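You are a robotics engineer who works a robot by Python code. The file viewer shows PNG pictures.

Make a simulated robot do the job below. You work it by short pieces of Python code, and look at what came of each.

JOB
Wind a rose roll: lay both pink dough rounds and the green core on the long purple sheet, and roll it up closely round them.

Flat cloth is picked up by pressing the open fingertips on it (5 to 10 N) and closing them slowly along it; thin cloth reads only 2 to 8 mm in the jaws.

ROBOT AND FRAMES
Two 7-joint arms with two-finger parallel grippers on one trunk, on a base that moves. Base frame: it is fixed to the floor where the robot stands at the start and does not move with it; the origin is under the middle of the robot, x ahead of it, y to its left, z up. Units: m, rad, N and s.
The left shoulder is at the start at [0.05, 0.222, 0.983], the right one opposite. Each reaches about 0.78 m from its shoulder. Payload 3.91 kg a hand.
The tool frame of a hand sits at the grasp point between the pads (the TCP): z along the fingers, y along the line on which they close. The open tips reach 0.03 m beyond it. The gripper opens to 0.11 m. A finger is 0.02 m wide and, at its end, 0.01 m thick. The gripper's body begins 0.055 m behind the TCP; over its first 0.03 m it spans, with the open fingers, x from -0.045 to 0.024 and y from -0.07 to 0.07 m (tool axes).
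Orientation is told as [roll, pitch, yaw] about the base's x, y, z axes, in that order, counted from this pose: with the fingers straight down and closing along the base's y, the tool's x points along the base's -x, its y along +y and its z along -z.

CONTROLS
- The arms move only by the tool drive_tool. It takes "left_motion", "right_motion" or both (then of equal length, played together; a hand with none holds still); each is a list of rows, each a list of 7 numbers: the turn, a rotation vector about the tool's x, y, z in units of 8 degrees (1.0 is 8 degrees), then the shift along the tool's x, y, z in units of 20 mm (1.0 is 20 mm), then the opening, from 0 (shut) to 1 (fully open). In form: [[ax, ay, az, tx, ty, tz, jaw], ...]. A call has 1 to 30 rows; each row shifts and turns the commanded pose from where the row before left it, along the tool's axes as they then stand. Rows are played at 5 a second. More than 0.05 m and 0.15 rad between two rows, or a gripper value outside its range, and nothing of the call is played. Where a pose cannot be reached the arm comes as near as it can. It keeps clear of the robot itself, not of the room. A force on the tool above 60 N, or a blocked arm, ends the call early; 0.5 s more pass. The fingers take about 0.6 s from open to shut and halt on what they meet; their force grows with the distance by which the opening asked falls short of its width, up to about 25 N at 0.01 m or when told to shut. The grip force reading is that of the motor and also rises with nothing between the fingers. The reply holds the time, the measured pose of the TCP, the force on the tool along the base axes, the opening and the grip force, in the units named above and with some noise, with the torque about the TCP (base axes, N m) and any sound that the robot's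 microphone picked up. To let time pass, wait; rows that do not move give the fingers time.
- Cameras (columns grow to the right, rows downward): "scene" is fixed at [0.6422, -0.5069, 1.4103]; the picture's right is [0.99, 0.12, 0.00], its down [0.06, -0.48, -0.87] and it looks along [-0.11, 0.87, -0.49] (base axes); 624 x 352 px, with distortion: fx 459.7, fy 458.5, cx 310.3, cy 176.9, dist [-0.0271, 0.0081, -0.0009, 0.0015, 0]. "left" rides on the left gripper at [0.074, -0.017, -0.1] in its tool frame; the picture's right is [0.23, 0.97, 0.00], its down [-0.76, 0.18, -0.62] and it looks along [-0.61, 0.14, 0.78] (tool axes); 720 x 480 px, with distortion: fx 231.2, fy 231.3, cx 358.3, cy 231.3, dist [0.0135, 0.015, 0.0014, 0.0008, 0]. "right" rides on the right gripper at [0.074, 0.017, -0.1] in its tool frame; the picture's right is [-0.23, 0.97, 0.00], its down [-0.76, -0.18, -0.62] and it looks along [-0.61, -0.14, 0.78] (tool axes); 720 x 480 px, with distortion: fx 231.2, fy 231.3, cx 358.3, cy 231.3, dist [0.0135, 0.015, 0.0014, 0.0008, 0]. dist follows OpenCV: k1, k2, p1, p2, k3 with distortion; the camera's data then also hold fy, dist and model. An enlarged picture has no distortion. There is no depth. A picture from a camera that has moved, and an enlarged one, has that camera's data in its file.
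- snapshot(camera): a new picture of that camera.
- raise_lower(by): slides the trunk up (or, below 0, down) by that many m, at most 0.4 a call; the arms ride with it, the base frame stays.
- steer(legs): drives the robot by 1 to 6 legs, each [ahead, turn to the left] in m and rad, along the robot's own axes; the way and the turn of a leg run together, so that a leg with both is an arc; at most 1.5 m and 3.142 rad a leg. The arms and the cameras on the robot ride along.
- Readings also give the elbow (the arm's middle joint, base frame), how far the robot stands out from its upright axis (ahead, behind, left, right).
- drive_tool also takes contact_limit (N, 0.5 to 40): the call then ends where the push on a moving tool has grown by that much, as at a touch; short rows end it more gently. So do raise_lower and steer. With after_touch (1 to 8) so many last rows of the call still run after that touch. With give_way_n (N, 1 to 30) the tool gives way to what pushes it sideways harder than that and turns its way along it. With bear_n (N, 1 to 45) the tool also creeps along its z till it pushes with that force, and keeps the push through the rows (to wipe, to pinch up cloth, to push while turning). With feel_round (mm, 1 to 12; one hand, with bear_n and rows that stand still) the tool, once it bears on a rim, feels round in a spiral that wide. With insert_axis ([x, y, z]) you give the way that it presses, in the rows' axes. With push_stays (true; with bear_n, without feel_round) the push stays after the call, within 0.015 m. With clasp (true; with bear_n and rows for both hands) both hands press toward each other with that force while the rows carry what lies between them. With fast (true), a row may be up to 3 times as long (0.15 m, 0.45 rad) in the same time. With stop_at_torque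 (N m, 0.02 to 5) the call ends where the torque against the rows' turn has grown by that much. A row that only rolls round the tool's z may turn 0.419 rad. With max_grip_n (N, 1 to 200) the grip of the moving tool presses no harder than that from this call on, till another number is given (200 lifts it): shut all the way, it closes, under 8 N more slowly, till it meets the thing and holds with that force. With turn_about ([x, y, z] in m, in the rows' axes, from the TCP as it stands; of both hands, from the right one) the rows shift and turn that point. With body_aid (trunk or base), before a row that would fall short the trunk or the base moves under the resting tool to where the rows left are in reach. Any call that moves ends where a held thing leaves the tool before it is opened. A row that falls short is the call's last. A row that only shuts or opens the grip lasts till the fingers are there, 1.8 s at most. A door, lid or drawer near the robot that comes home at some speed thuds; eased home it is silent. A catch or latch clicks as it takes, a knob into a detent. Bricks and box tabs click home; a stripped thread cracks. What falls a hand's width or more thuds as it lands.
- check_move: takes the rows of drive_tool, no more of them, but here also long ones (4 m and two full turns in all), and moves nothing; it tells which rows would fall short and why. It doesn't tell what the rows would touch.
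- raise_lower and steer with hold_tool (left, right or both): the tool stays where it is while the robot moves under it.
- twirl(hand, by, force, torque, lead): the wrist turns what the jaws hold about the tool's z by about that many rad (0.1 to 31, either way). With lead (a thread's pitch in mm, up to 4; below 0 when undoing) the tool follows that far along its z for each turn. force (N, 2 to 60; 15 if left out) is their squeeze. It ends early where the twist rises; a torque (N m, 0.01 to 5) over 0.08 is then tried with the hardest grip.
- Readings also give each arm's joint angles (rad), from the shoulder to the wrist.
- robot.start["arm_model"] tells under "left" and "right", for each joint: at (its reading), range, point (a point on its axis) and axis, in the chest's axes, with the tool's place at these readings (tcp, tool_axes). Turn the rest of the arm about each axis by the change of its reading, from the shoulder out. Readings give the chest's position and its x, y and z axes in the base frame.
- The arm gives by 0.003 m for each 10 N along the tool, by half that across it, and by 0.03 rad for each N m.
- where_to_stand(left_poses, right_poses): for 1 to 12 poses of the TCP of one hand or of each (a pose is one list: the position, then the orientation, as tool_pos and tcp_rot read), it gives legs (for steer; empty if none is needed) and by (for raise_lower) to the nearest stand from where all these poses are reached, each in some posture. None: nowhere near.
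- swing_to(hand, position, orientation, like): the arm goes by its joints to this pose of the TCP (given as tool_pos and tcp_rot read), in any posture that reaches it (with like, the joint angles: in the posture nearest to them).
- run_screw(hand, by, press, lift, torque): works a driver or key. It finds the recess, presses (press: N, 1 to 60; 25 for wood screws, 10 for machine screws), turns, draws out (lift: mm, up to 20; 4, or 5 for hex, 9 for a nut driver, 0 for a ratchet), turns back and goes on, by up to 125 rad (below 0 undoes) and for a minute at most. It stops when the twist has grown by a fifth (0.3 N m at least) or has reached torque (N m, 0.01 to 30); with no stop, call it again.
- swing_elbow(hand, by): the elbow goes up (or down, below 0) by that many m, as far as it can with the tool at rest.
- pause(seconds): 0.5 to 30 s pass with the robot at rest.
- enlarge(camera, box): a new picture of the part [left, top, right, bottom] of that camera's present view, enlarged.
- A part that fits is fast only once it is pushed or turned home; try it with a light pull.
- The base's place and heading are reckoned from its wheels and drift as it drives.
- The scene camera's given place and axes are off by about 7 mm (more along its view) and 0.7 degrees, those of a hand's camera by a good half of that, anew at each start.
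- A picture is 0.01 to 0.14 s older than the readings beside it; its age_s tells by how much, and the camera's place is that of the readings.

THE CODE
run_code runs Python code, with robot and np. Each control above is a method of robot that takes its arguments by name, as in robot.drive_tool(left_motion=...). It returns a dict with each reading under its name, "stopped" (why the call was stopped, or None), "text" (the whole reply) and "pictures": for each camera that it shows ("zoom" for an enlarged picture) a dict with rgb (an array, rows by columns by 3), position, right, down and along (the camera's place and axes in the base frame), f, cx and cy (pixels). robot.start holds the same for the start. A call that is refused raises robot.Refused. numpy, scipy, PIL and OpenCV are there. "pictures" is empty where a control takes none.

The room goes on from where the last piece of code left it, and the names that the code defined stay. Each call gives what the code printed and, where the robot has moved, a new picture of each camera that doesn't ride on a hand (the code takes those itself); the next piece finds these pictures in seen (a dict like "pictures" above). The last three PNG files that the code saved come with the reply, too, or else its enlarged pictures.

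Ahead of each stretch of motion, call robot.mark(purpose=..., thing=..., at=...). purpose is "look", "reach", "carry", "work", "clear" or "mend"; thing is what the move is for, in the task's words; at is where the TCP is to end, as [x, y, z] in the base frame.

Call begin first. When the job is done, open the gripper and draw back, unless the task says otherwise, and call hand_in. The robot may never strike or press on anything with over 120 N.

Request:
begin()

```text
The code runs in /workdir/runs/start0.
clock: 0.0
left_tool_pos: [0.352, 0.3642, 1.0795]
left_tcp_rot: [0.0, 0.002, -0.001]
left_ft_force: [0.3, -0.5, 0.6]
left_wrist_torque: [-0.02, -0.01, -0.01]
left_width: 0.1101
left_gripper_force: 0.1
left_joint angles: [-0.11, 2.264, 0.52, 1.59, 2.299, -1.848, 0.353]
left_elbow: [0.0869, 0.4472, 1.1806]
right_tool_pos: [0.4029, -0.0233, 1.1317]
right_tcp_rot: [0.0, 0.001, 0.001]
right_ft_force: [-0.1, 0.4, -0.2]
right_wrist_torque: [-0.01, 0.02, 0.02]
right_width: 0.1098
right_gripper_force: 0.1
right_joint angles: [2.332, 0.127, -1.564, 1.042, -0.925, 2.011, -2.073]
right_elbow: [0.266, -0.2411, 1.1918]
trunk travel left (down, up): [-0.225, 0.257]
robot x, y, heading: [0.0007, -0.0022, -0.004]
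stands out: [0.449, 0.293, 0.516, 0.302]
chest position: [-0.0007, 0.0007, 0.983]
chest axes: [[1.0, 0.0, 0.0], [0.0, 1.0, 0.0], [0.0, 0.0, 1.0]]
at 0 s; pictures: scene
```

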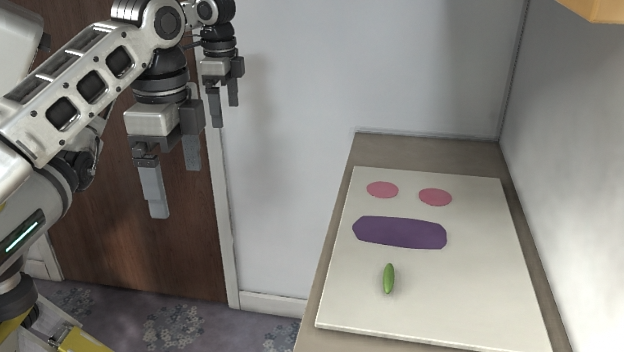

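```python
print(robot.start.keys())
for k,v in robot.start.items():
    if k not in('pictures','text'): print(k,v)
p=robot.start['pictures']['scene']
print({k:v for k,v in p.items() if k!='rgb'})
from PIL import Image
z=robot.enlarge(camera='scene',box=[300,130,560,350])
print({k:v for k,v in z['pictures']['zoom'].items() if k!='rgb'}, z['pictures']['zoom']['rgb'].shape)
Image.fromarray(z['pictures']['zoom']['rgb']).save('z0.png')
l=robot.snapshot(camera='left'); r=robot.snapshot(camera='right')
Image.fromarray(l['pictures']['left']['rgb']).save('l0.png')
Image.fromarray(r['pictures']['right']['rgb']).save('r0.png')
```

```text
dict_keys(['stopped', 'text', 'clock', 'left_tool_pos', 'left_tcp_rot', 'left_ft_force', 'left_wrist_torque', 'left_width', 'left_gripper_force', 'left_joint angles', 'left_elbow', 'right_tool_pos', 'right_tcp_rot', 'right_ft_force', 'right_wrist_torque', 'right_width', 'right_gripper_force', 'right_joint angles', 'right_elbow', 'trunk travel left (down, up)', 'robot x, y, heading', 'stands out', 'chest position', 'chest axes', 'pictures', 'arm_model'])
stopped None
clock 0.0
left_tool_pos [0.352, 0.3642, 1.0795]
left_tcp_rot [0.0, 0.002, -0.001]
left_ft_force [0.3, -0.5, 0.6]
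left_wrist_torque [-0.02, -0.01, -0.01]
left_width 0.1101
left_gripper_force 0.1
left_joint angles [-0.11, 2.264, 0.52, 1.59, 2.299, -1.848, 0.353]
left_elbow [0.0869, 0.4472, 1.1806]
right_tool_pos [0.4029, -0.0233, 1.1317]
right_tcp_rot [0.0, 0.001, 0.001]
right_ft_force [-0.1, 0.4, -0.2]
right_wrist_torque [-0.01, 0.02, 0.02]
right_width 0.1098
right_gripper_force 0.1
right_joint angles [2.332, 0.127, -1.564, 1.042, -0.925, 2.011, -2.073]
right_elbow [0.266, -0.2411, 1.1918]
trunk travel left (down, up) [-0.225, 0.257]
robot x, y, heading [0.0007, -0.0022, -0.004]
stands out [0.449, 0.293, 0.516, 0.302]
chest position [-0.0007, 0.0007, 0.983]
chest axes [[1.0, 0.0, 0.0], [0.0, 1.0, 0.0], [0.0, 0.0, 1.0]]
arm_model {'left': {'at': [-0.11013, 2.26352, 0.52063, 1.5893, 2.29825, -1.84743, 0.35291], 'range': [[-1.15192, 2.96706], [-0.40143, 2.56563], [-2.56563, 2.56563], [0.03491, 2.51327], [-2.86234, 2.86234], [-2.00713, 2.00713], [-3.00197, 3.00197]], 'point': [[0.05, 0.1578, 0.0], [0.05, 0.2222, 0.0], [0.0563, 0.2909, 0.0567], [0.089, 0.4449, 0.1946], [0.1739, 0.4296, 0.2326], [0.3508, 0.3646, 0.2861], [0.3508, 0.3646, 0.2311]], 'axis': [[0.0, -1.0, 0.0], [0.9939, 0.0, -0.11], [-0.0702, -0.7695, -0.6348], [0.421, 0.554, -0.7182], [-0.9029, 0.3318, -0.2733], [-0.3449, -0.9386, -0.0003], [-0.0002, -0.0003, 1.0]], 'slides': [False, False, False, False, False, False, False], 'tcp': [0.3508, 0.3646, 0.0961], 'tool_axes': [[-1.0, -0.0007, -0.0002], [-0.0007, 1.0, 0.0003], [0.0002, 0.0003, -1.0]]}, 'right': {'at': [2.33246, 0.12723, -1.56329, 1.04231, -0.92537, 2.00992, -2.07397], 'range': [[-1.15192, 2.96706], [-0.40143, 2.56563], [-2.56563, 2.56563], [0.03491, 2.51327], [-2.86234, 2.86234], [-2.00713, 2.00713], [-3.00197, 3.00197]], 'point': [[0.05, -0.1578, 0.0], [0.05, -0.2222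, 0.0], [0.1141, -0.2336, 0.0611], [0.2654, -0.2402, 0.2056], [0.3171, -0.1793, 0.2557], [0.4027, -0.0241, 0.339], [0.4027, -0.0241, 0.284]], 'axis': [[0.0, -1.0, 0.0], [0.6901, 0.0, -0.7237], [0.7178, -0.1269, 0.6845], [-0.6908, -0.0075, 0.723], [0.4368, 0.7926, 0.4255], [-0.8758, 0.4826, 0.0002], [0.0, 0.0004, -1.0]], 'slides': [False, False, False, False, False, False, False], 'tcp': [0.4027, -0.024, 0.149], 'tool_axes': [[-1.0, 0.0005, 0.0], [0.0005, 1.0, 0.0004], [0.0, 0.0004, -1.0]]}}
{'position': array([ 0.6422, -0.5069,  1.4103]), 'right': array([0.9927, 0.1205, 0.    ]), 'down': array([ 0.0587, -0.4838, -0.8732]), 'along': array([-0.1052,  0.8668, -0.4874]), 'f': 459.7, 'cx': 310.3, 'cy': 176.9, 'fy': 458.5, 'dist': array([-0.0271,  0.0081, -0.0009,  0.0015,  0.    ]), 'model': 'radial', 'age_s': 0.078}
{'position': array([ 0.6422, -0.5069,  1.4103]), 'right': array([0.9927, 0.1205, 0.    ]), 'down': array([ 0.0587, -0.4838, -0.8732]), 'along': array([-0.1052,  0.8668, -0.4874]), 'f': 723.3, 'cx': 122.0, 'cy': 74.1, 'age_s': 0.078} (350, 624, 3)
at 0 s; pictures: z0.png, l0.png, r0.png
```

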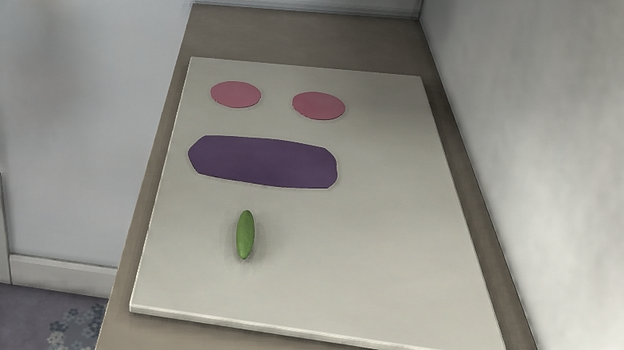

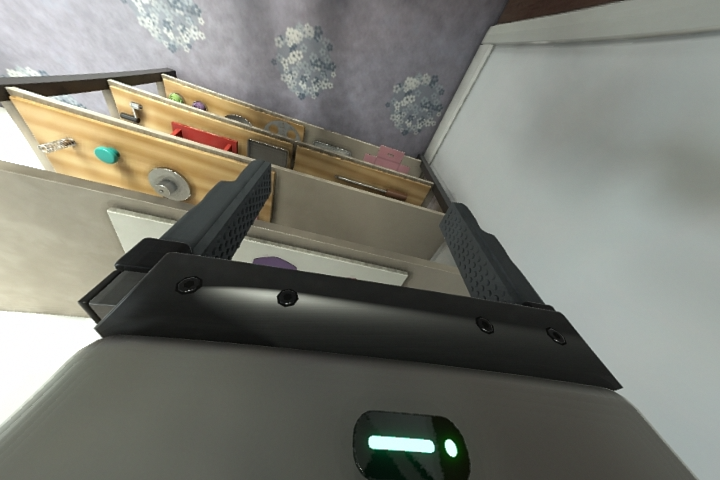

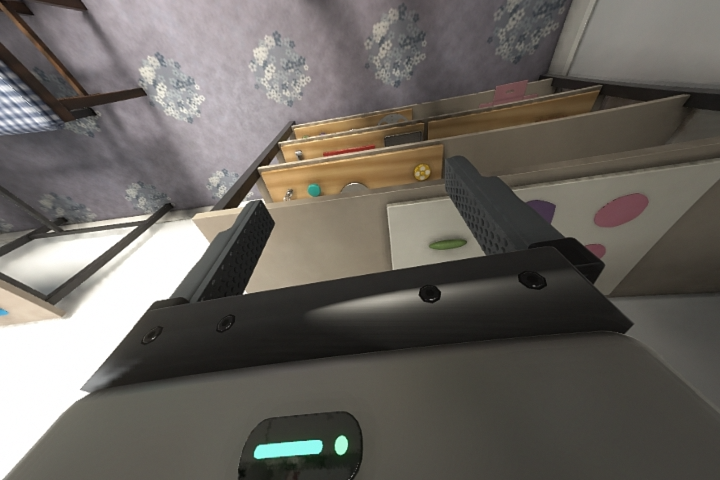

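```python
import cv2
from scipy.spatial.transform import Rotation as Rot
def ray(p,u,v):
    if 'dist' in p and p['dist'] is not None:
        K=np.array([[p['f'],0,p['cx']],[0,p.get('fy',p['f']),p['cy']],[0,0,1]])
        x,y=cv2.undistortPoints(np.array([[[u,v]]],float),K,np.array(p['dist'],float))[0,0]
    else:
        x=(u-p['cx'])/p['f']; y=(v-p['cy'])/p.get('fy',p['f'])
    d=np.array(p['along'])+x*np.array(p['right'])+y*np.array(p['down'])
    return np.array(p['position'],float),d/np.linalg.norm(d)
def onz(p,u,v,z):
    o,d=ray(p,u,v); return o+d*(z-o[2])/d[2]
def tri(*rays):
    A=np.zeros((3,3));b=np.zeros(3)
    for o,d in rays:
        M=np.eye(3)-np.outer(d,d);A+=M;b+=M@o
    x=np.linalg.solve(A,b)
    return x,[float(np.linalg.norm(np.cross(x-o,d))) for o,d in rays]
def proj(p,X):
    X=np.atleast_2d(X)-np.array(p['position'])
    c=np.stack([X@np.array(p['right']),X@np.array(p['down']),X@np.array(p['along'])],1)
    K=np.array([[p['f'],0,p['cx']],[0,p.get('fy',p['f']),p['cy']],[0,0,1]])
    d=np.array(p['dist'],float) if 'dist' in p else np.zeros(5)
    return cv2.projectPoints(c,np.zeros(3),np.zeros(3),K,d)[0][:,0]
def save(p,n): Image.fromarray(p['rgb']).save(n)
def zoom(cam,box,n):
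    p=robot.enlarge(camera=cam,box=list(box))['pictures']['zoom']; save(p,n); return p
L0=l['pictures']['left'];R0=r['pictures']['right'];S0=robot.start['pictures']['scene']
zs1=zoom('scene',[340,170,470,255],'zs1.png')
zs2=zoom('scene',[340,245,450,310],'zs2.png')
zr=zoom('right',[370,140,720,320],'zr.png')
```

```text
at 0 s; pictures: zs1.png, zs2.png, zr.png
```

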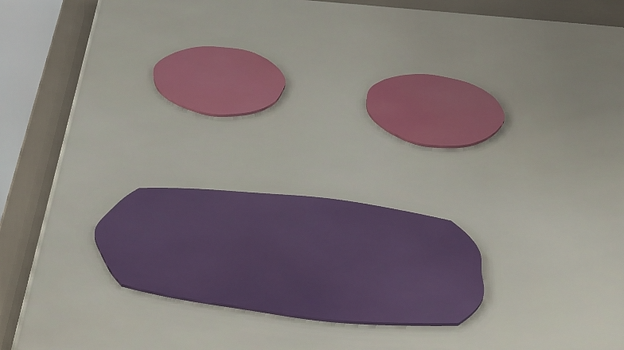

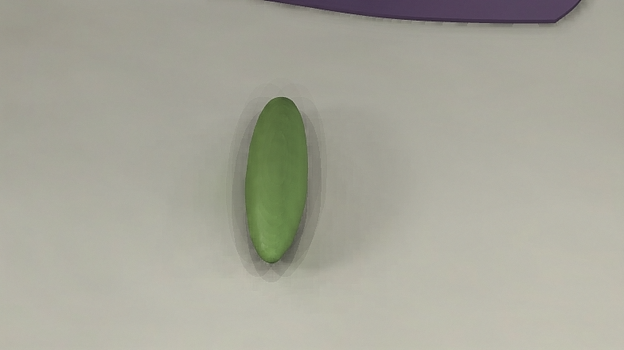

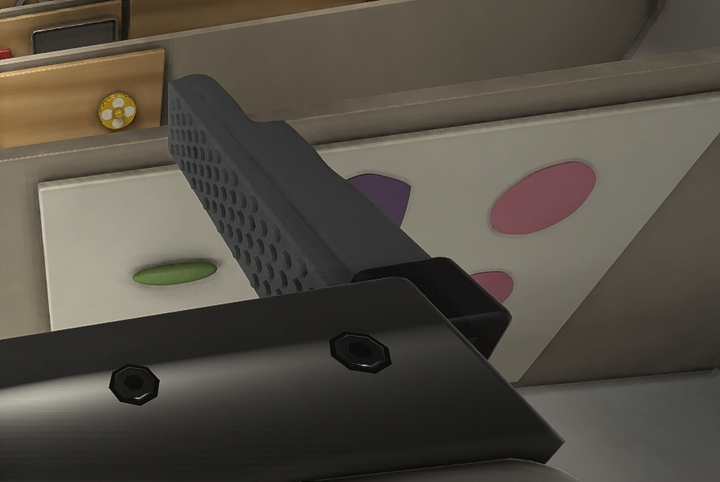

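```python
print('pink1',tri(ray(zs1,219.5,80.5),ray(zr,543,198)))
print('core',tri(ray(zs2,277,179),ray(zr,175,273)))
print('core near tip',tri(ray(zs2,271,261),ray(zr,133,277)))
print('core far tip',tri(ray(zs2,282,98),ray(zr,217,268)))
print('board corner', tri(ray(S0,315,324),ray(R0,388,204.5),ray(L0,107,208)))
print('board corner2', tri(ray(S0,354,166),ray(L0,409,272)))
print('sheet corner',tri(ray(zs1,138,188),ray(zr,411,185)))
```

```text
pink1 (array([0.69652031, 0.43401833, 0.84929245]), [0.00831943724340122, 0.008319437243401229])
core (array([0.69990193, 0.11042439, 0.86309553]), [0.007273457591731241, 0.007273457591731365])
core near tip (array([0.69641158, 0.07134863, 0.86345906]), [0.007865053581309513, 0.007865053581309399])
core far tip (array([0.70241517, 0.14948202, 0.86382513]), [0.007914197499378205, 0.007914197499378195])
board corner (array([ 5.79242362e-01, -6.32257059e-06,  8.52999624e-01]), [0.010724173319309529, 0.007906377946178189, 0.002886107967877841])
board corner2 (array([0.6239488 , 0.54487618, 0.85156159]), [0.007319129788842284, 0.007319129788842257])
sheet corner (array([0.65151561, 0.31153143, 0.85389795]), [0.008220246235268333, 0.008220246235268494])
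at 0 s; pictures: none, as the robot has not moved
```

```python
def mask(p,kind):
    hsv=cv2.cvtColor(p['rgb'],cv2.COLOR_RGB2HSV).astype(int)
    h,s,v=hsv[...,0],hsv[...,1],hsv[...,2]
    if kind=='pink': m=((h>158)|(h<3))&(s>55)&(v>50)
    if kind=='purple': m=(h>122)&(h<=152)&(s>55)&(v>20)
    if kind=='green': m=(h>33)&(h<65)&(s>75)
    return cv2.morphologyEx(m.astype(np.uint8),cv2.MORPH_OPEN,np.ones((3,3),np.uint8))
def outlines(p,kind,z,minarea=200):
    cs,_=cv2.findContours(mask(p,kind),cv2.RETR_EXTERNAL,cv2.CHAIN_APPROX_NONE)
    out=[]
    for c in cs:
        if cv2.contourArea(c)<minarea: continue
        out.append(np.array([onz(p,u,v,z) for u,v in c[:,0]]))
    return out
def desc(P):
    (cx,cy),(w,h),a=cv2.minAreaRect((P[:,:2]*1000).astype(np.float32))
    return 'c=(%.1f,%.1f) size=(%.1f,%.1f) ang=%.1f  x[%.1f,%.1f] y[%.1f,%.1f]'%(cx,cy,w,h,a,*(1000*np.array([P[:,0].min(),P[:,0].max(),P[:,1].min(),P[:,1].max()])))
for k,p,z in[('pink',zs1,.853),('purple',zs1,.853),('green',zs2,.862),('pink',zr,.853),('green',zr,.862)]:
    for P in outlines(p,k,z): print(k,desc(P))
for uv in [(315,324),(354,166),(499,179),(551,351),(355,132),(498,141)]: print(uv,onz(S0,*uv,.852))
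for uv in [(388,204.5),]: print(uv,onz(R0,*uv,.852))
for uv in [(107,208),(409,272)]: print(uv,onz(L0,*uv,.852))
zz=zoom('scene',[480,0,624,80],'a.png')
zz=zoom('left',[180,180,460,320],'b.png')
```

```text
pink c=(819.1,425.8) size=(76.3,78.3) ang=6.9  x[781.4,857.3] y[385.9,465.3]
pink c=(699.5,443.3) size=(75.7,77.9) ang=6.9  x[661.7,736.7] y[403.8,482.9]
purple c=(729.4,278.1) size=(104.1,190.7) ang=85.1  x[634.2,825.7] y[224.4,329.0]
green c=(704.1,122.6) size=(81.5,19.8) ang=86.0  x[693.8,714.4] y[82.0,163.2]
pink c=(786.3,417.9) size=(64.0,21.8) ang=42.7  x[767.4,815.7] y[390.0,435.8]
pink c=(686.5,418.0) size=(75.7,74.6) ang=45.1  x[648.3,723.9] y[379.2,455.2]
green c=(692.9,104.7) size=(76.9,26.7) ang=86.7  x[679.2,706.7] y[66.3,143.0]
(315, 324) [0.58679332 0.01049836 0.852     ]
(354, 166) [0.62754698 0.557595   0.852     ]
(499, 179) [0.98702408 0.53132984 0.852     ]
(551, 351) [ 0.94177375 -0.0012622   0.852     ]
(355, 132) [0.62213493 0.77929429 0.852     ]
(498, 141) [1.03735197 0.76446414 0.852     ]
(388, 204.5) [ 0.57187482 -0.0041482   0.852     ]
(107, 208) [ 0.57711277 -0.00176084  0.852     ]
(409, 272) [0.61405126 0.53844582 0.852     ]
at 0 s; pictures: a.png, b.png
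```

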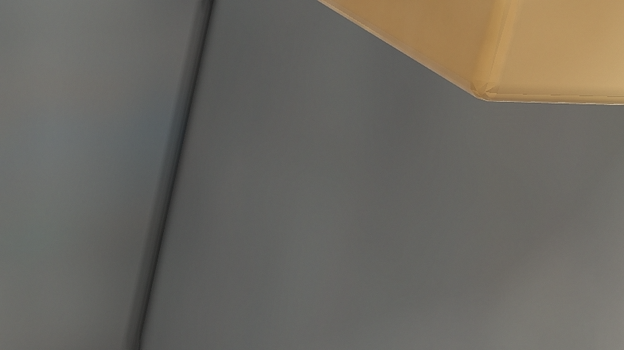

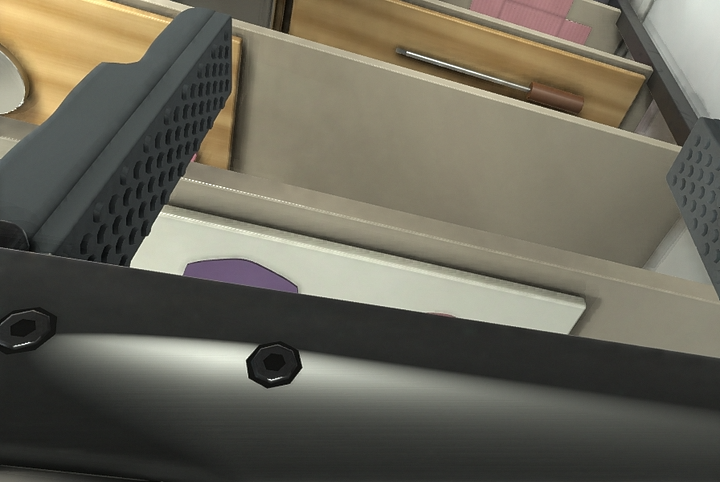

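```python
print('teal',tri(ray(L0,107,154),ray(R0,314,190)))
print('red L',tri(ray(L0,172,122),ray(R0,323,152)))
print('panel corner top',tri(ray(L0,8,87),ray(R0,259,168)))
print('panel2 corner',tri(ray(L0,108,80),ray(R0,280,143)))
print('panel3 corner',tri(ray(L0,163,74),ray(R0,293,124)))
print('pink thing',tri(ray(L0,405,152),ray(R0,527,81)))
print('far leg foot',tri(ray(L0,421,157),ray(R0,543,77)))
for uv in [(355,132),(297,345)]: print(uv,onz(S0,*uv,.84))
for uv in [(194,216),(440,183),(719,137)]: print(uv,onz(R0,*uv,.84))
za=zoom('right',[180,60,460,240],'a.png')
zb=zoom('left',[0,50,460,260],'b.png')
print(robot.where_to_stand(left_poses=[[0.81,0.41,0.88,0,0,1.5],[0.69,0.42,0.88,0,0,1.5],[0.69,0.1,0.88,0,0,1.5],[0.64,0.27,0.88,0,0,1.5]]))
```

```text
teal (array([ 0.64119208, -0.2219722 ,  0.58049097]), [0.0012138107156148875, 0.0012138107156148255])
red L (array([ 0.61445253, -0.21211492,  0.33328917]), [0.005363963934183771, 0.005363963934183703])
panel corner top (array([ 0.54608433, -0.37156069,  0.54958939]), [0.0015703421653400994, 0.0015703421653402321])
panel2 corner (array([ 0.54460748, -0.36633612,  0.31986859]), [0.0016765720786848064, 0.0016765720786847448])
panel3 corner (array([ 0.53919301, -0.36416249,  0.08001619]), [0.006142751244635947, 0.006142751244635782])
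pink thing (array([0.61730956, 0.66707504, 0.04108423]), [0.003196204919505636, 0.003196204919505749])
far leg foot (array([ 0.6449487 ,  0.78326671, -0.04659193]), [0.008066197323943541, 0.008066197323943593])
(355, 132) [0.62170366 0.80693951 0.84      ]
(297, 345) [ 0.56280698 -0.02398102  0.84      ]
(194, 216) [ 0.51742801 -0.39464986  0.84      ]
(440, 183) [0.55505882 0.0965916  0.84      ]
(719, 137) [0.57643479 0.49814834 0.84      ]
{'stopped': None, 'text': 'legs: [[0.0, 0.321], [0.2372, 0.0], [0.0, -0.845]]\nby: 0.0', 'legs': [[0.0, 0.321], [0.2372, 0.0], [0.0, -0.845]], 'by': 0.0, 'pictures': {}}
at 0 s; pictures: scene, a.png, b.png
```

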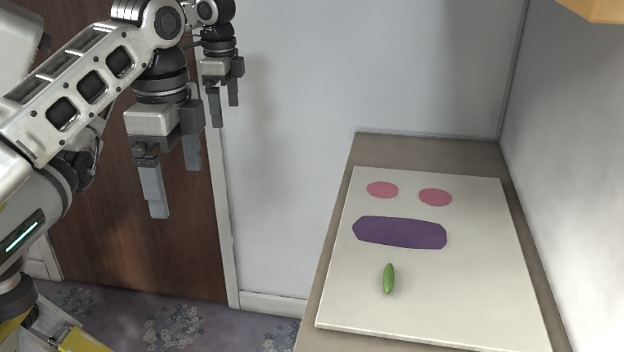

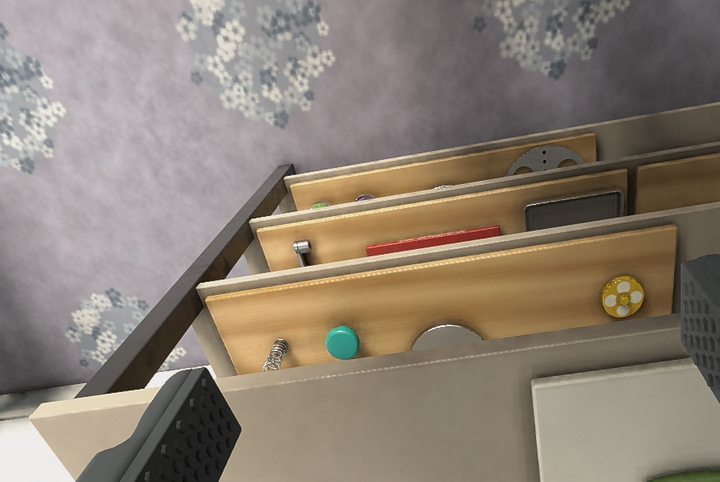

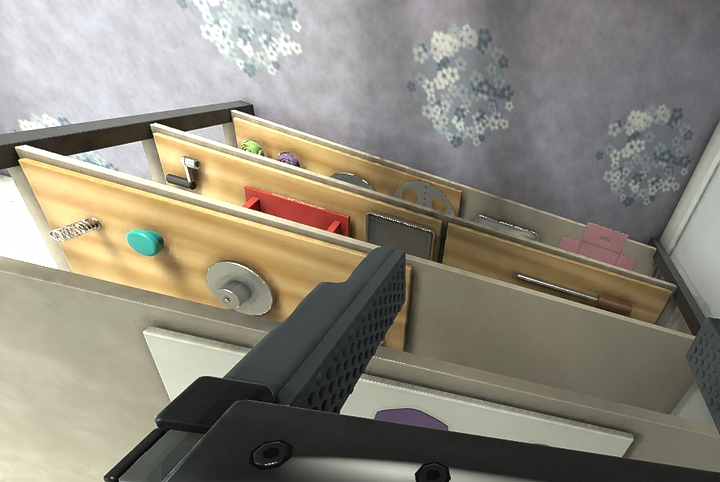

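```python
for nm,P in(('R',R0),('L',L0)):
    print(nm,P['position'],P['along'])
    for u in (0,120,240,360,480,600,719):
        print(u,onz(P,u,0,0).round(3),onz(P,u,0,0.25).round(3))
print(proj(S0,np.array([[0.2,0,0.3],[0.2,0.25,0.2],[0.3,0.3,0.2],[0,0,0.5],[0.15,0,0.7],[0,0,0.983]])))
za=zoom('scene',[0,180,220,352],'a.png')
```

```text
R [ 0.3284 -0.0063  1.2323] [ 0.6065 -0.1407 -0.7825]
0 [-0.018 -1.222  0.   ] [ 0.053 -0.975  0.25 ]
120 [ 0.034 -0.832  0.   ] [ 0.094 -0.665  0.25 ]
240 [ 0.111 -0.409  0.   ] [ 0.155 -0.327  0.25 ]
360 [0.207 0.028 0.   ] [0.231 0.021 0.25 ]
480 [0.314 0.46  0.   ] [0.317 0.366 0.25 ]
600 [0.431 0.872 0.   ] [0.411 0.693 0.25 ]
719 [0.555 1.238 0.   ] [0.509 0.986 0.25 ]
L [0.276  0.3484 1.1806] [ 0.6074  0.144  -0.7812]
0 [ 0.497 -0.839  0.   ] [ 0.45  -0.587  0.25 ]
120 [ 0.376 -0.483  0.   ] [ 0.355 -0.307  0.25 ]
240 [ 0.262 -0.087  0.   ] [0.265 0.005 0.25 ]
360 [0.159 0.328 0.   ] [0.184 0.332 0.25 ]
480 [0.067 0.745 0.   ] [0.112 0.661 0.25 ]
600 [-0.006  1.149  0.   ] [0.053 0.979 0.25 ]
719 [-0.056  1.517  0.   ] [0.014 1.27  0.25 ]
[[144.21669258 483.5236292 ]
 [188.07332777 410.20737092]
 [227.07216325 398.5719268 ]
 [ 36.77288743 419.32069404]
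 [ 78.81642694 363.87071696]
 [-53.41004247 233.45117671]]
at 0 s; pictures: a.png
```

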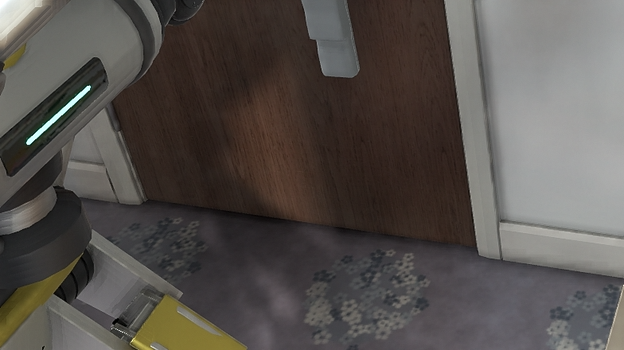

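```python
RD=np.diag([-1.,1.,-1.])
def Rof(rpy): return Rot.from_euler('xyz',rpy).as_matrix()@RD
ST={'last':robot.start}
def cur(h):
    s=ST['last']; return np.array(s[h+'_tool_pos'],float),Rof(s[h+'_tcp_rot']),s[h+'_width']
def show(s,hs=('left',)):
    ST['last']=s
    print('t',s['clock'],'stopped',s['stopped'])
    for h in hs: print(h,'pos',s[h+'_tool_pos'],'rot',s[h+'_tcp_rot'],'F',s[h+'_ft_force'],'T',s[h+'_wrist_torque'],'w',s[h+'_width'],'g',s[h+'_gripper_force'],'elb',s[h+'_elbow'])
robot.mark(purpose='reach',thing='pink dough round',at=[0.60,0.364,1.08])
s=robot.steer(legs=[[0.25,0.0]])
show(s,('left','right')); print(s['text'])
```

```text
t 2.1 stopped None
left pos [0.6009, 0.364, 1.079] rot [0.0, 0.002, -0.003] F [0.7, 0.5, -0.6] T [0.0, 0.02, -0.03] w 0.1101 g 0.0 elb [0.3409, 0.4449, 1.1769]
right pos [0.6522, -0.0252, 1.1319] rot [0.0, 0.001, 0.0] F [0.2, 0.2, 0.1] T [0.04, -0.02, 0.0] w 0.1098 g 0.0 elb [0.5137, -0.2412, 1.1894]
clock: 2.1
left_tool_pos: [0.6009, 0.364, 1.079]
left_tcp_rot: [0.0, 0.002, -0.003]
left_ft_force: [0.7, 0.5, -0.6]
left_wrist_torque: [0.0, 0.02, -0.03]
left_width: 0.1101
left_gripper_force: 0.0
left_joint angles: [-0.11, 2.264, 0.52, 1.59, 2.299, -1.848, 0.353]
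left_elbow: [0.3409, 0.4449, 1.1769]
right_tool_pos: [0.6522, -0.0252, 1.1319]
right_tcp_rot: [0.0, 0.001, 0.0]
right_ft_force: [0.2, 0.2, 0.1]
right_wrist_torque: [0.04, -0.02, 0.0]
right_width: 0.1098
right_gripper_force: 0.0
right_joint angles: [2.332, 0.127, -1.564, 1.042, -0.925, 2.011, -2.073]
right_elbow: [0.5137, -0.2412, 1.1894]
trunk travel left (down, up): [-0.225, 0.257]
robot x, y, heading: [0.2498, 0.001, -0.008]
stands out: [0.449, 0.293, 0.516, 0.302]
chest position: [0.2497, -0.0, 0.9846]
chest axes: [[1.0, -0.0022, -0.0002], [0.0022, 1.0, 0.0], [0.0002, 0.0, 1.0]]
at 2 s; pictures: scene
```

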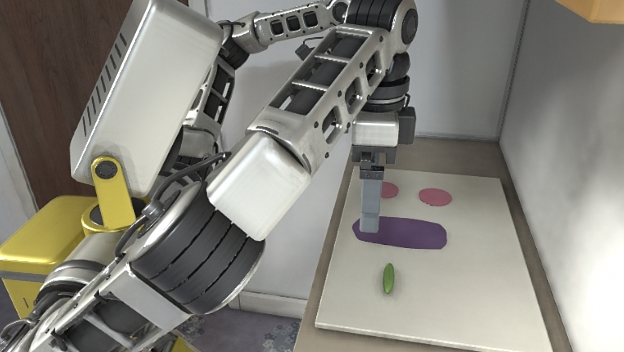

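```python
def snap(c,n=None):
    s=robot.snapshot(camera=c); p=s['pictures'][c]
    if n: save(p,n)
    return p
L1=snap('left','l1.png');R1=snap('right','r1.png')
for nm,p in(('L',L1),('R',R1)):
  for k,z in[('pink',.853),('purple',.853),('green',.862)]:
    for P in outlines(p,k,z,60): print(nm,k,desc(P))
```

```text
L pink c=(812.8,400.4) size=(72.9,72.6) ang=13.0  x[775.6,850.7] y[363.1,437.4]
L pink c=(692.0,421.0) size=(72.4,74.6) ang=13.0  x[654.4,729.3] y[382.8,457.7]
L pink c=(554.4,420.0) size=(34.4,7.6) ang=84.1  x[549.5,559.1] y[403.1,437.2]
L purple c=(774.6,270.3) size=(49.3,86.9) ang=75.7  x[736.3,815.2] y[239.6,299.2]
L purple c=(635.8,267.3) size=(12.6,17.3) ang=13.3  x[629.4,643.9] y[260.3,276.0]
L purple c=(669.7,260.4) size=(89.9,79.4) ang=77.6  x[628.7,713.8] y[210.8,301.9]
L green c=(2578.8,1420.3) size=(1950.6,324.7) ang=28.3  x[1754.4,3499.8] y[875.0,2002.6]
L green c=(696.2,105.0) size=(78.4,22.0) ang=87.0  x[685.1,707.5] y[65.8,144.3]
R pink c=(805.4,395.5) size=(74.0,75.0) ang=74.2  x[768.6,843.3] y[358.6,434.1]
R pink c=(700.8,393.9) size=(67.7,22.6) ang=32.1  x[666.8,724.1] y[377.7,421.0]
R purple c=(716.2,252.8) size=(97.8,187.6) ang=86.5  x[622.8,810.3] y[202.0,302.3]
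R green c=(691.8,103.0) size=(75.3,20.6) ang=87.4  x[681.1,702.0] y[65.3,140.5]
at 2 s; pictures: l1.png, r1.png
```

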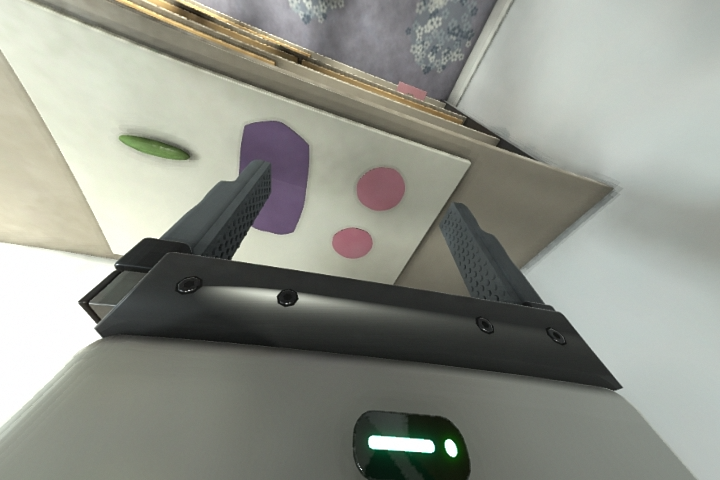

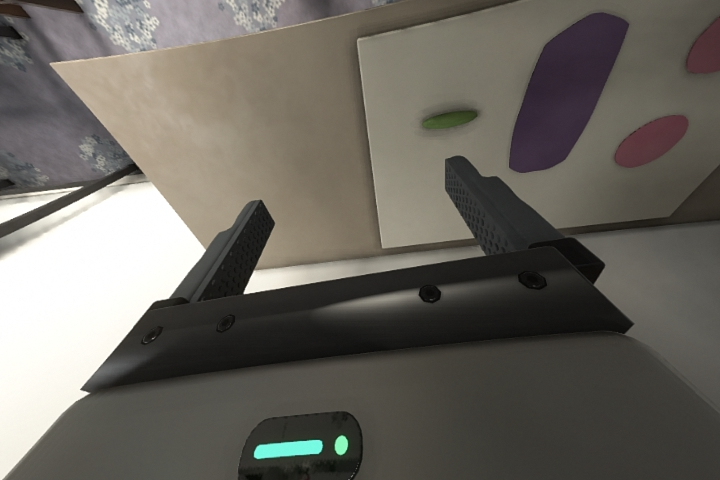

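```python
from scipy.spatial.transform import Slerp
from scipy.interpolate import PchipInterpolator
U8=np.deg2rad(8)
def rows_from(h,poses,start=None):
    p,R,w=cur(h) if start is None else start
    rows=[]
    for q,Q,wq in poses:
        rv=Rot.from_matrix(R.T@Q).as_rotvec(); t=R.T@(np.array(q)-p)
        rows.append([*(rv/U8),*(t/0.02),float(np.clip(wq/0.11,0,1))]); p=np.array(q);R=Q
    return [[float(x) for x in r_] for r_ in rows]
def path(h,wps,ns,start=None):
    """smooth path through waypoints (pos,R,width); ns = rows to each"""
    p,R,w=cur(h) if start is None else start
    T=np.r_[0,np.cumsum(ns)]
    P=np.array([p]+[np.array(a[0],float) for a in wps]); W=np.array([w]+[a[2] for a in wps])
    sl=Slerp(T,Rot.from_matrix(np.array([R]+[a[1] for a in wps])))
    f=PchipInterpolator(T,P,axis=0)
    return [(f(t),sl(t).as_matrix(),float(np.interp(t,T,W))) for t in range(1,T[-1]+1)]
YAW=-np.pi/2-0.07
def RT(tilt=0,yaw=YAW):
    """tilt>0: fingers point ahead (+u); closing along u"""
    a=yaw+np.pi/2
    v=np.array([-np.sin(a),np.cos(a),0])
    return Rot.from_rotvec(-v*tilt).as_matrix()@Rof([0,0,yaw])
pl=path('left',[([0.691,0.420,0.935],RT(),0.034)],[12])
pr=path('right',[([0.56,-0.18,1.08],Rof([0,0,0]),0.11)],[12])
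rl=rows_from('left',pl); rr=rows_from('right',pr)
print(robot.check_move(left_motion=rl,right_motion=rr)['text'])
print(RT().round(3),RT(0.5).round(3))
```

```text
every row is in reach
[[ 0.07   0.998  0.   ]
 [ 0.998 -0.07   0.   ]
 [ 0.     0.    -1.   ]] [[ 0.07   0.875  0.478]
 [ 0.998 -0.061 -0.034]
 [ 0.     0.479 -0.878]]
at 2 s; pictures: scene
```

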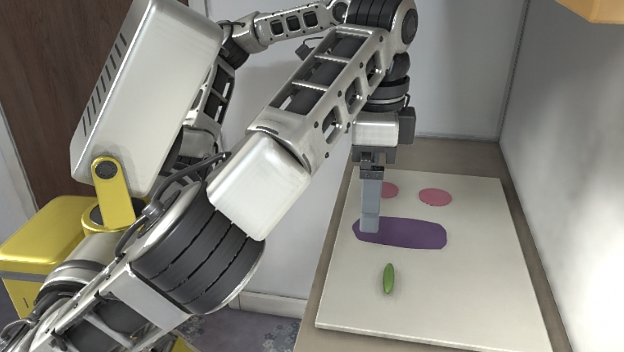

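```python
robot.mark(purpose='reach',thing='pink dough round',at=[0.691,0.420,0.882])
s=robot.drive_tool(left_motion=rl,right_motion=rr); show(s,('left','right')); print(s['left_joint angles'])
L2=snap('left','l2.png')
for k,z in[('pink',.852),('purple',.852),('green',.861)]:
    for P in outlines(L2,k,z,60): print(k,desc(P))
zs=zoom('scene',[340,130,470,215],'a.png')
```

```text
t 5.0 stopped None
left pos [0.6919, 0.4199, 0.935] rot [-0.001, 0.0, -1.639] F [0.1, -0.1, 0.6] T [0.0, -0.01, 0.05] w 0.0339 g 0.0 elb [0.4083, 0.4704, 1.108]
right pos [0.5598, -0.1802, 1.0789] rot [0.001, -0.001, 0.0] F [0.1, -0.3, -0.6] T [-0.01, 0.0, -0.01] w 0.1098 g 0.0 elb [0.4276, -0.4163, 1.172]
[-0.611, 2.115, 0.665, 1.466, 2.011, -1.595, -1.405]
pink c=(818.7,397.7) size=(77.6,76.3) ang=9.5  x[780.0,857.7] y[358.6,435.9]
pink c=(696.8,418.9) size=(74.3,76.6) ang=42.6  x[656.7,734.2] y[378.2,455.8]
green c=(1187.4,-561.0) size=(80.6,476.5) ang=22.6  x[1070.3,1297.9] y[-782.9,-346.6]
at 5 s; pictures: scene, l2.png, a.png
```

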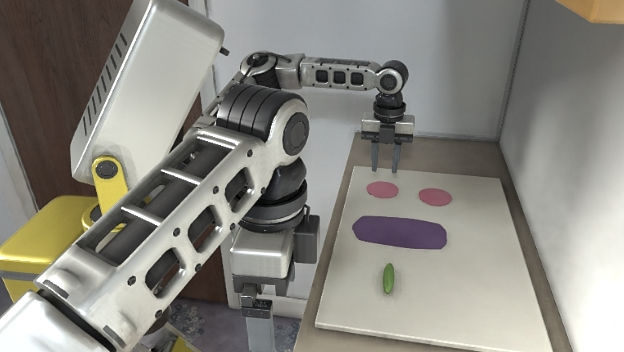

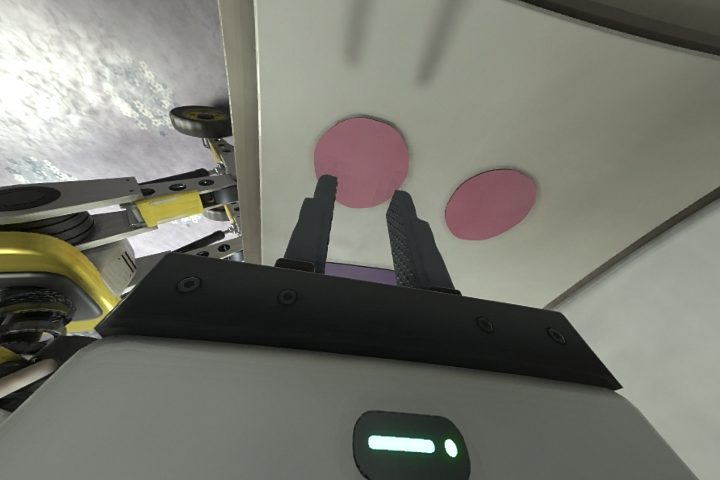

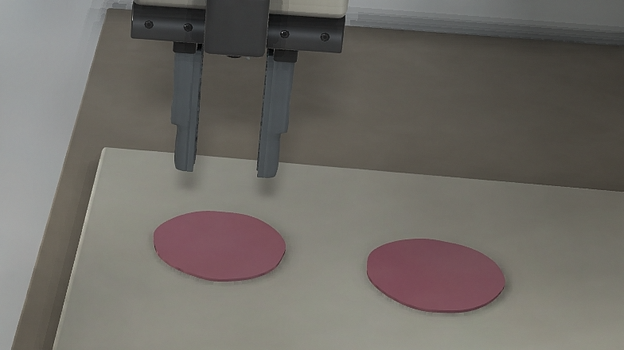

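```python
def circfit(P):
    from scipy.optimize import least_squares
    c=P[:,:2].mean(0)
    r_=least_squares(lambda a:np.hypot(*(P[:,:2]-a[:2]).T)-a[2],[*c,0.037],loss='cauchy',f_scale=0.001)
    return r_.x.round(4)
for z in(0.850,0.854,0.858):
    for nm,p in(('L1',L1),('L2',L2),('R1',R1)):
        print(z,nm,[circfit(P) for P in outlines(p,'pink',z,500)])
p,R,w=cur('left')
tips=np.array([p+R@[sx*0.01,sy*(w/2+0.005),0.03] for sy in(-1,1) for sx in(-1,)])
print(tips,proj(zs,tips))
za=zoom('left',[290,100,440,220],'a.png')
```

```text
0.85 L1 [array([0.8153, 0.401 , 0.0368]), array([0.6935, 0.4216, 0.0372])]
0.85 L2 [array([0.82  , 0.3966, 0.0388]), array([0.6956, 0.417 , 0.0386])]
0.85 R1 [array([0.8073, 0.3994, 0.0371]), array([0.6876, 0.4177, 0.036 ])]
0.854 L1 [array([0.8118, 0.4003, 0.0364]), array([0.6915, 0.4207, 0.0367])]
0.854 L2 [array([0.817 , 0.3987, 0.0379]), array([0.6953, 0.4187, 0.0378])]
0.854 R1 [array([0.8049, 0.3952, 0.0367]), array([0.6865, 0.4133, 0.0357])]
0.858 L1 [array([0.8084, 0.3997, 0.0359]), array([0.6895, 0.4198, 0.0363])]
0.858 L2 [array([0.814 , 0.4009, 0.0371]), array([0.695 , 0.4204, 0.037 ])]
0.858 R1 [array([0.8025, 0.3909, 0.0363]), array([0.6853, 0.4088, 0.0353])]
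[[0.66928961 0.4114212  0.90502196]
 [0.71308752 0.40842938 0.90497807]] [[172.59391175 190.10777302]
 [253.04976696 197.49551473]]
at 5 s; pictures: a.png
```

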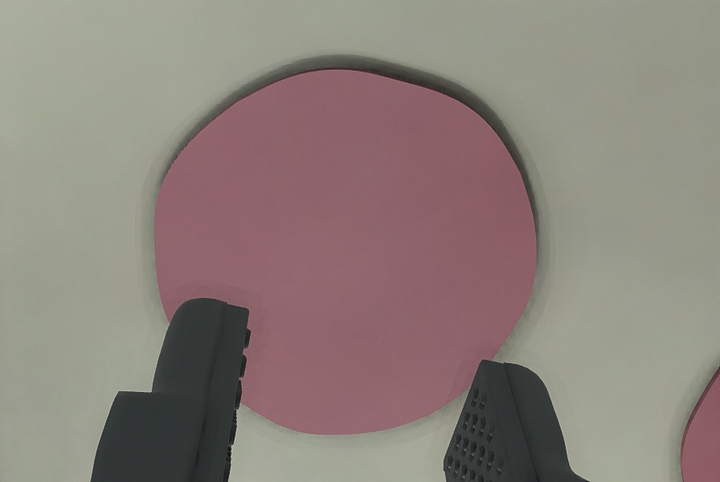

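```python
def go(h,wps,ns,**kw):
    rows=rows_from(h,path(h,wps,ns))
    s=robot.drive_tool(**{h+'_motion':rows},**kw); show(s,(h,)); return s
s=go('left',[([0.693,0.419,0.897],RT(),0.034),([0.693,0.419,0.878],RT(),0.034)],[4,10],contact_limit=2.5)
print(s['text'][:300])
za=zoom('left',[270,110,460,260],'a.png')
zs=zoom('scene',[340,150,440,215],'b.png')
```

```text
t 8.2 stopped stopped in row 10 (left hand): the force on the tool changed by as much as was asked; the commanded pose now lies on the row's line, as far along as the tool got
left pos [0.6938, 0.4175, 0.8866] rot [0.002, -0.002, -1.637] F [0.2, -0.5, 1.7] T [0.01, -0.01, -0.05] w 0.0339 g 0.1 elb [0.4115, 0.4759, 1.0919]
clock: 8.2
left_tool_pos: [0.6938, 0.4175, 0.8866]
left_tcp_rot: [0.002, -0.002, -1.637]
left_ft_force: [0.2, -0.5, 1.7]
left_wrist_torque: [0.01, -0.01, -0.05]
left_width: 0.0339
left_gripper_force: 0.1
left_joint angles: [-0.674, 2.077, 0.63, 1.538, 1.967, -1.48, -1.374]
left_elbow: [0.4115, 0.475
at 8 s; pictures: scene, a.png, b.png
```

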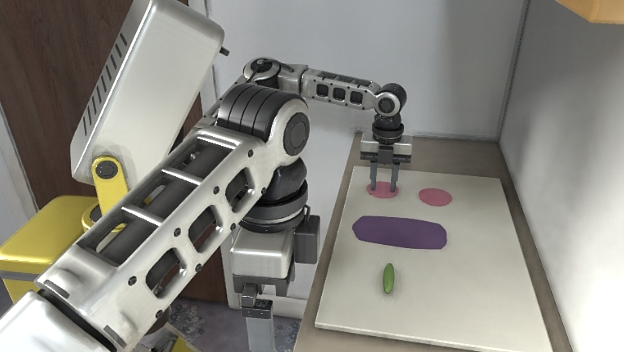

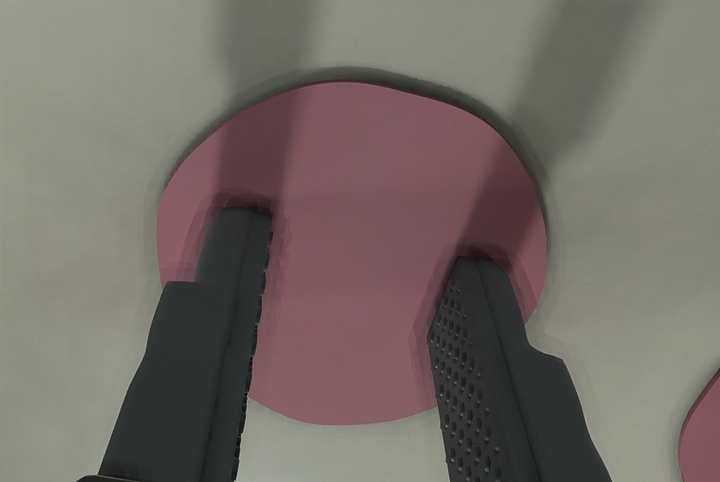

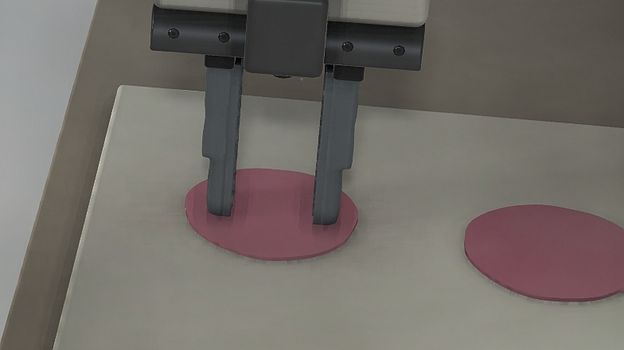

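```python
zs_cal=zs; cal_state=cur('left')
ws=[0.034,0.034]+list(np.linspace(0.0305,0.006,8))
s=robot.drive_tool(left_motion=[[0,0,0,0,0,0,float(w/0.11)] for w in ws],bear_n=5); show(s); print(s['text'][:200])
za=zoom('left',[270,110,460,260],'a.png')
zs=zoom('scene',[340,150,440,215],'b.png')
```

```text
t 11.5 stopped None
left pos [0.6921, 0.4195, 0.8863] rot [0.009, 0.001, -1.641] F [0.2, -1.3, 4.8] T [-0.04, 0.01, 0.0] w 0.0053 g 0.0 elb [0.4073, 0.478, 1.0941]
clock: 11.5
left_tool_pos: [0.6921, 0.4195, 0.8863]
left_tcp_rot: [0.009, 0.001, -1.641]
left_ft_force: [0.2, -1.3, 4.8]
left_mean force: [-0.62, -0.12, 4.75]
left_wrist_torque: [-0.04, 0.01, 0.0]
lef
at 12 s; pictures: scene, a.png, b.png
```

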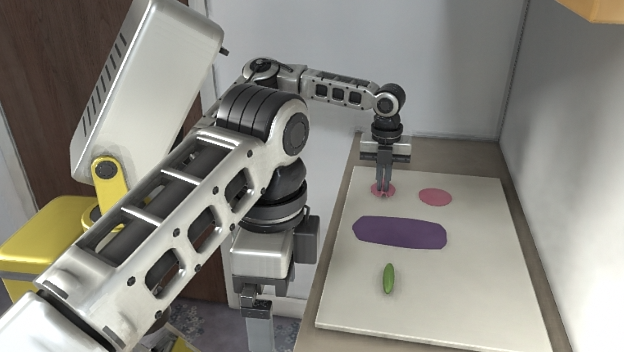

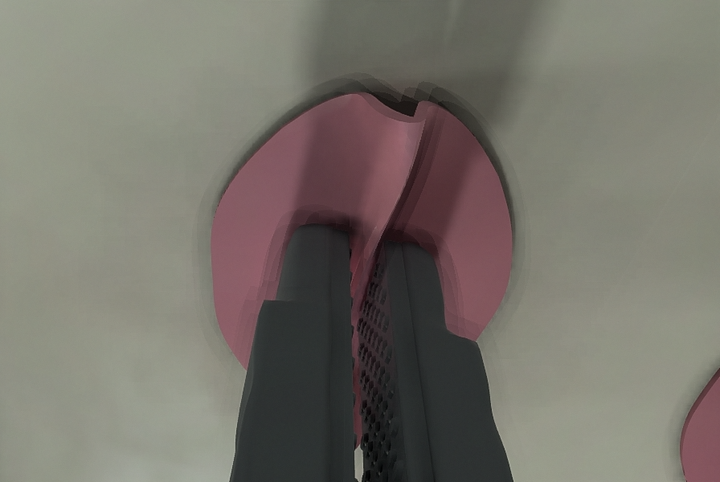

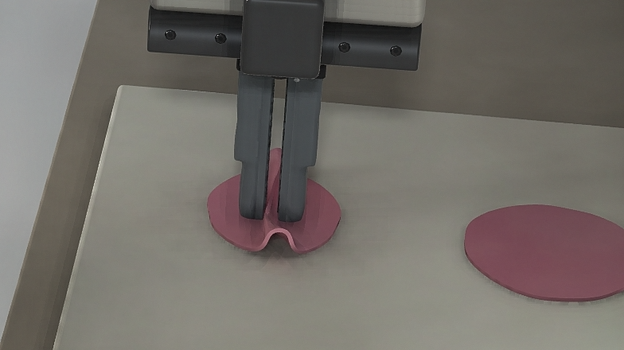

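```python
robot.mark(purpose='carry',thing='pink dough round',at=[0.745,0.254,0.890])
s=go('left',[([0.693,0.417,0.912],RT(),0.006)],[5])
za=zoom('left',[270,110,460,260],'a.png')
zs=zoom('scene',[340,150,440,215],'b.png')
```

```text
t 13.0 stopped None
left pos [0.6931, 0.4166, 0.9103] rot [-0.008, -0.001, -1.641] F [-0.3, 0.4, -0.4] T [-0.03, 0.0, 0.02] w 0.005 g 0.1 elb [0.4115, 0.4711, 1.1014]
at 13 s; pictures: scene, a.png, b.png
```

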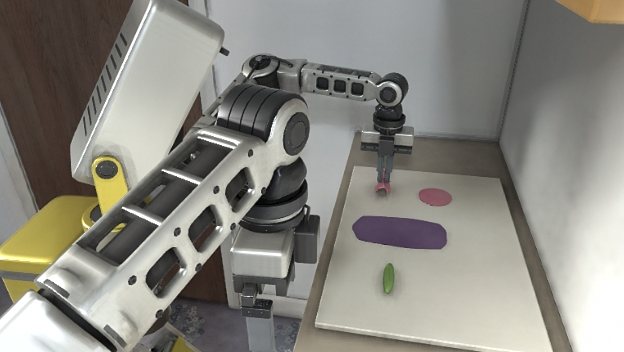

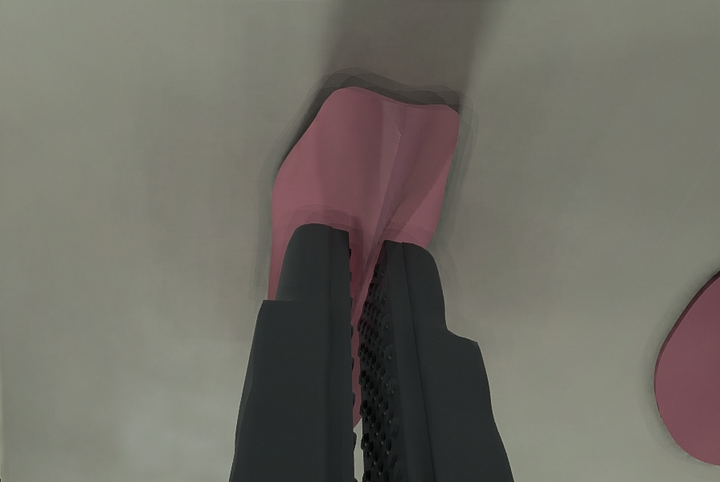

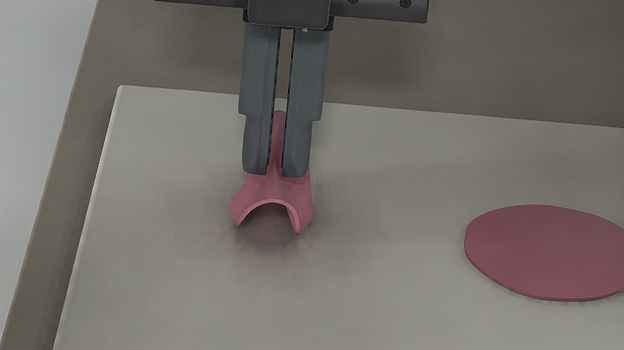

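```python
# scene correction: small rotation so that known points match
def corr_fit():
    p,R,w=cal_state
    known=[(p+R@[-0.01,-(w/2+0.005),0.03],ray(zs_cal,219,216)),(p+R@[-0.01,(w/2+0.005),0.03],ray(zs_cal,325,224)),
           (np.array([0.66928961,0.4114212,0.90502196]),ray(zs_prev,184,171)),(np.array([0.71308752,0.40842938,0.90497807]),ray(zs_prev,266,178))]
    for X,(o,d) in known:
        t=(X-o)@d; print((X-(o+t*d)).round(4))
    return known
zs_prev=robot.enlarge(camera='scene',box=[340,130,470,215])['pictures']['zoom']
kn=corr_fit()
off=np.mean([X-(o+((X-o)@d)*d) for X,(o,d) in kn],0); print(off)
def fix(p):
    q=dict(p); q['position']=np.array(p['position'])+off; return q
for k,p,z in[('pink',fix(zs1),.857),('purple',fix(zs1),.857),('green',fix(zs2),.864),('purple',L1,.857),('purple',R1,.857),('green',L1,.864),('green',R1,.864)]:
    for P in outlines(p,k,z): print(k,desc(P))
za=zoom('scene',[360,165,410,205],'a.png')
```

```text
[-0.0043 -0.0058 -0.0101]
[-0.0053 -0.006  -0.0109]
[-0.0056 -0.005  -0.0096]
[-0.0063 -0.0048 -0.0099]
[-0.00538064 -0.00539636 -0.01014377]
pink c=(809.2,396.7) size=(74.4,76.3) ang=6.9  x[772.5,846.4] y[357.9,435.2]
pink c=(692.6,413.8) size=(73.8,76.0) ang=6.9  x[655.8,728.9] y[375.3,452.4]
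purple c=(721.8,252.7) size=(101.4,185.9) ang=85.1  x[629.1,815.6] y[200.4,302.3]
green c=(697.4,103.2) size=(79.7,19.4) ang=86.0  x[687.2,707.4] y[63.6,142.9]
purple c=(771.6,271.2) size=(48.7,85.9) ang=75.7  x[733.7,811.7] y[240.9,299.8]
purple c=(668.0,261.5) size=(88.8,78.4) ang=77.6  x[627.5,711.5] y[212.4,302.4]
purple c=(714.8,250.0) size=(96.8,185.6) ang=86.5  x[622.4,807.9] y[199.8,299.0]
green c=(2566.0,1413.6) size=(1938.4,322.6) ang=28.3  x[1746.7,3481.1] y[871.7,1992.2]
green c=(695.2,106.5) size=(77.9,21.8) ang=87.0  x[684.1,706.4] y[67.5,145.6]
green c=(691.2,102.4) size=(74.9,20.5) ang=87.4  x[680.6,701.3] y[64.9,139.7]
at 13 s; pictures: a.png
```

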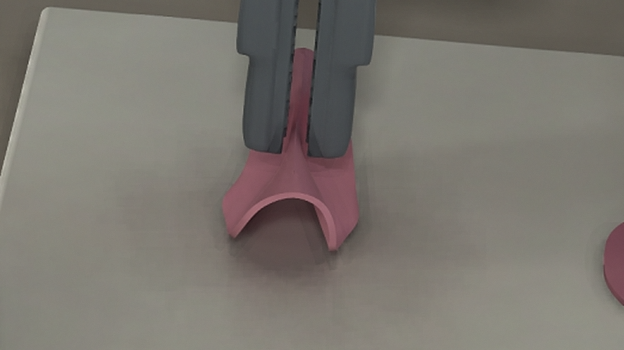

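```python
s=go('left',[([0.702,0.385,0.930],RT(),0.006),([0.738,0.275,0.930],RT(),0.006),([0.744,0.254,0.917],RT(),0.006)],[3,6,3])
za=zoom('left',[270,110,460,260],'a.png')
zs=zoom('scene',[375,195,445,250],'b.png')
zr=snap('right','c.png')
```

```text
t 15.9 stopped None
left pos [0.744, 0.2531, 0.9153] rot [0.002, 0.0, -1.638] F [0.1, -0.4, 0.1] T [0.03, 0.01, 0.0] w 0.005 g 0.0 elb [0.4923, 0.3855, 1.1434]
at 16 s; pictures: scene, a.png, b.png, c.png
```

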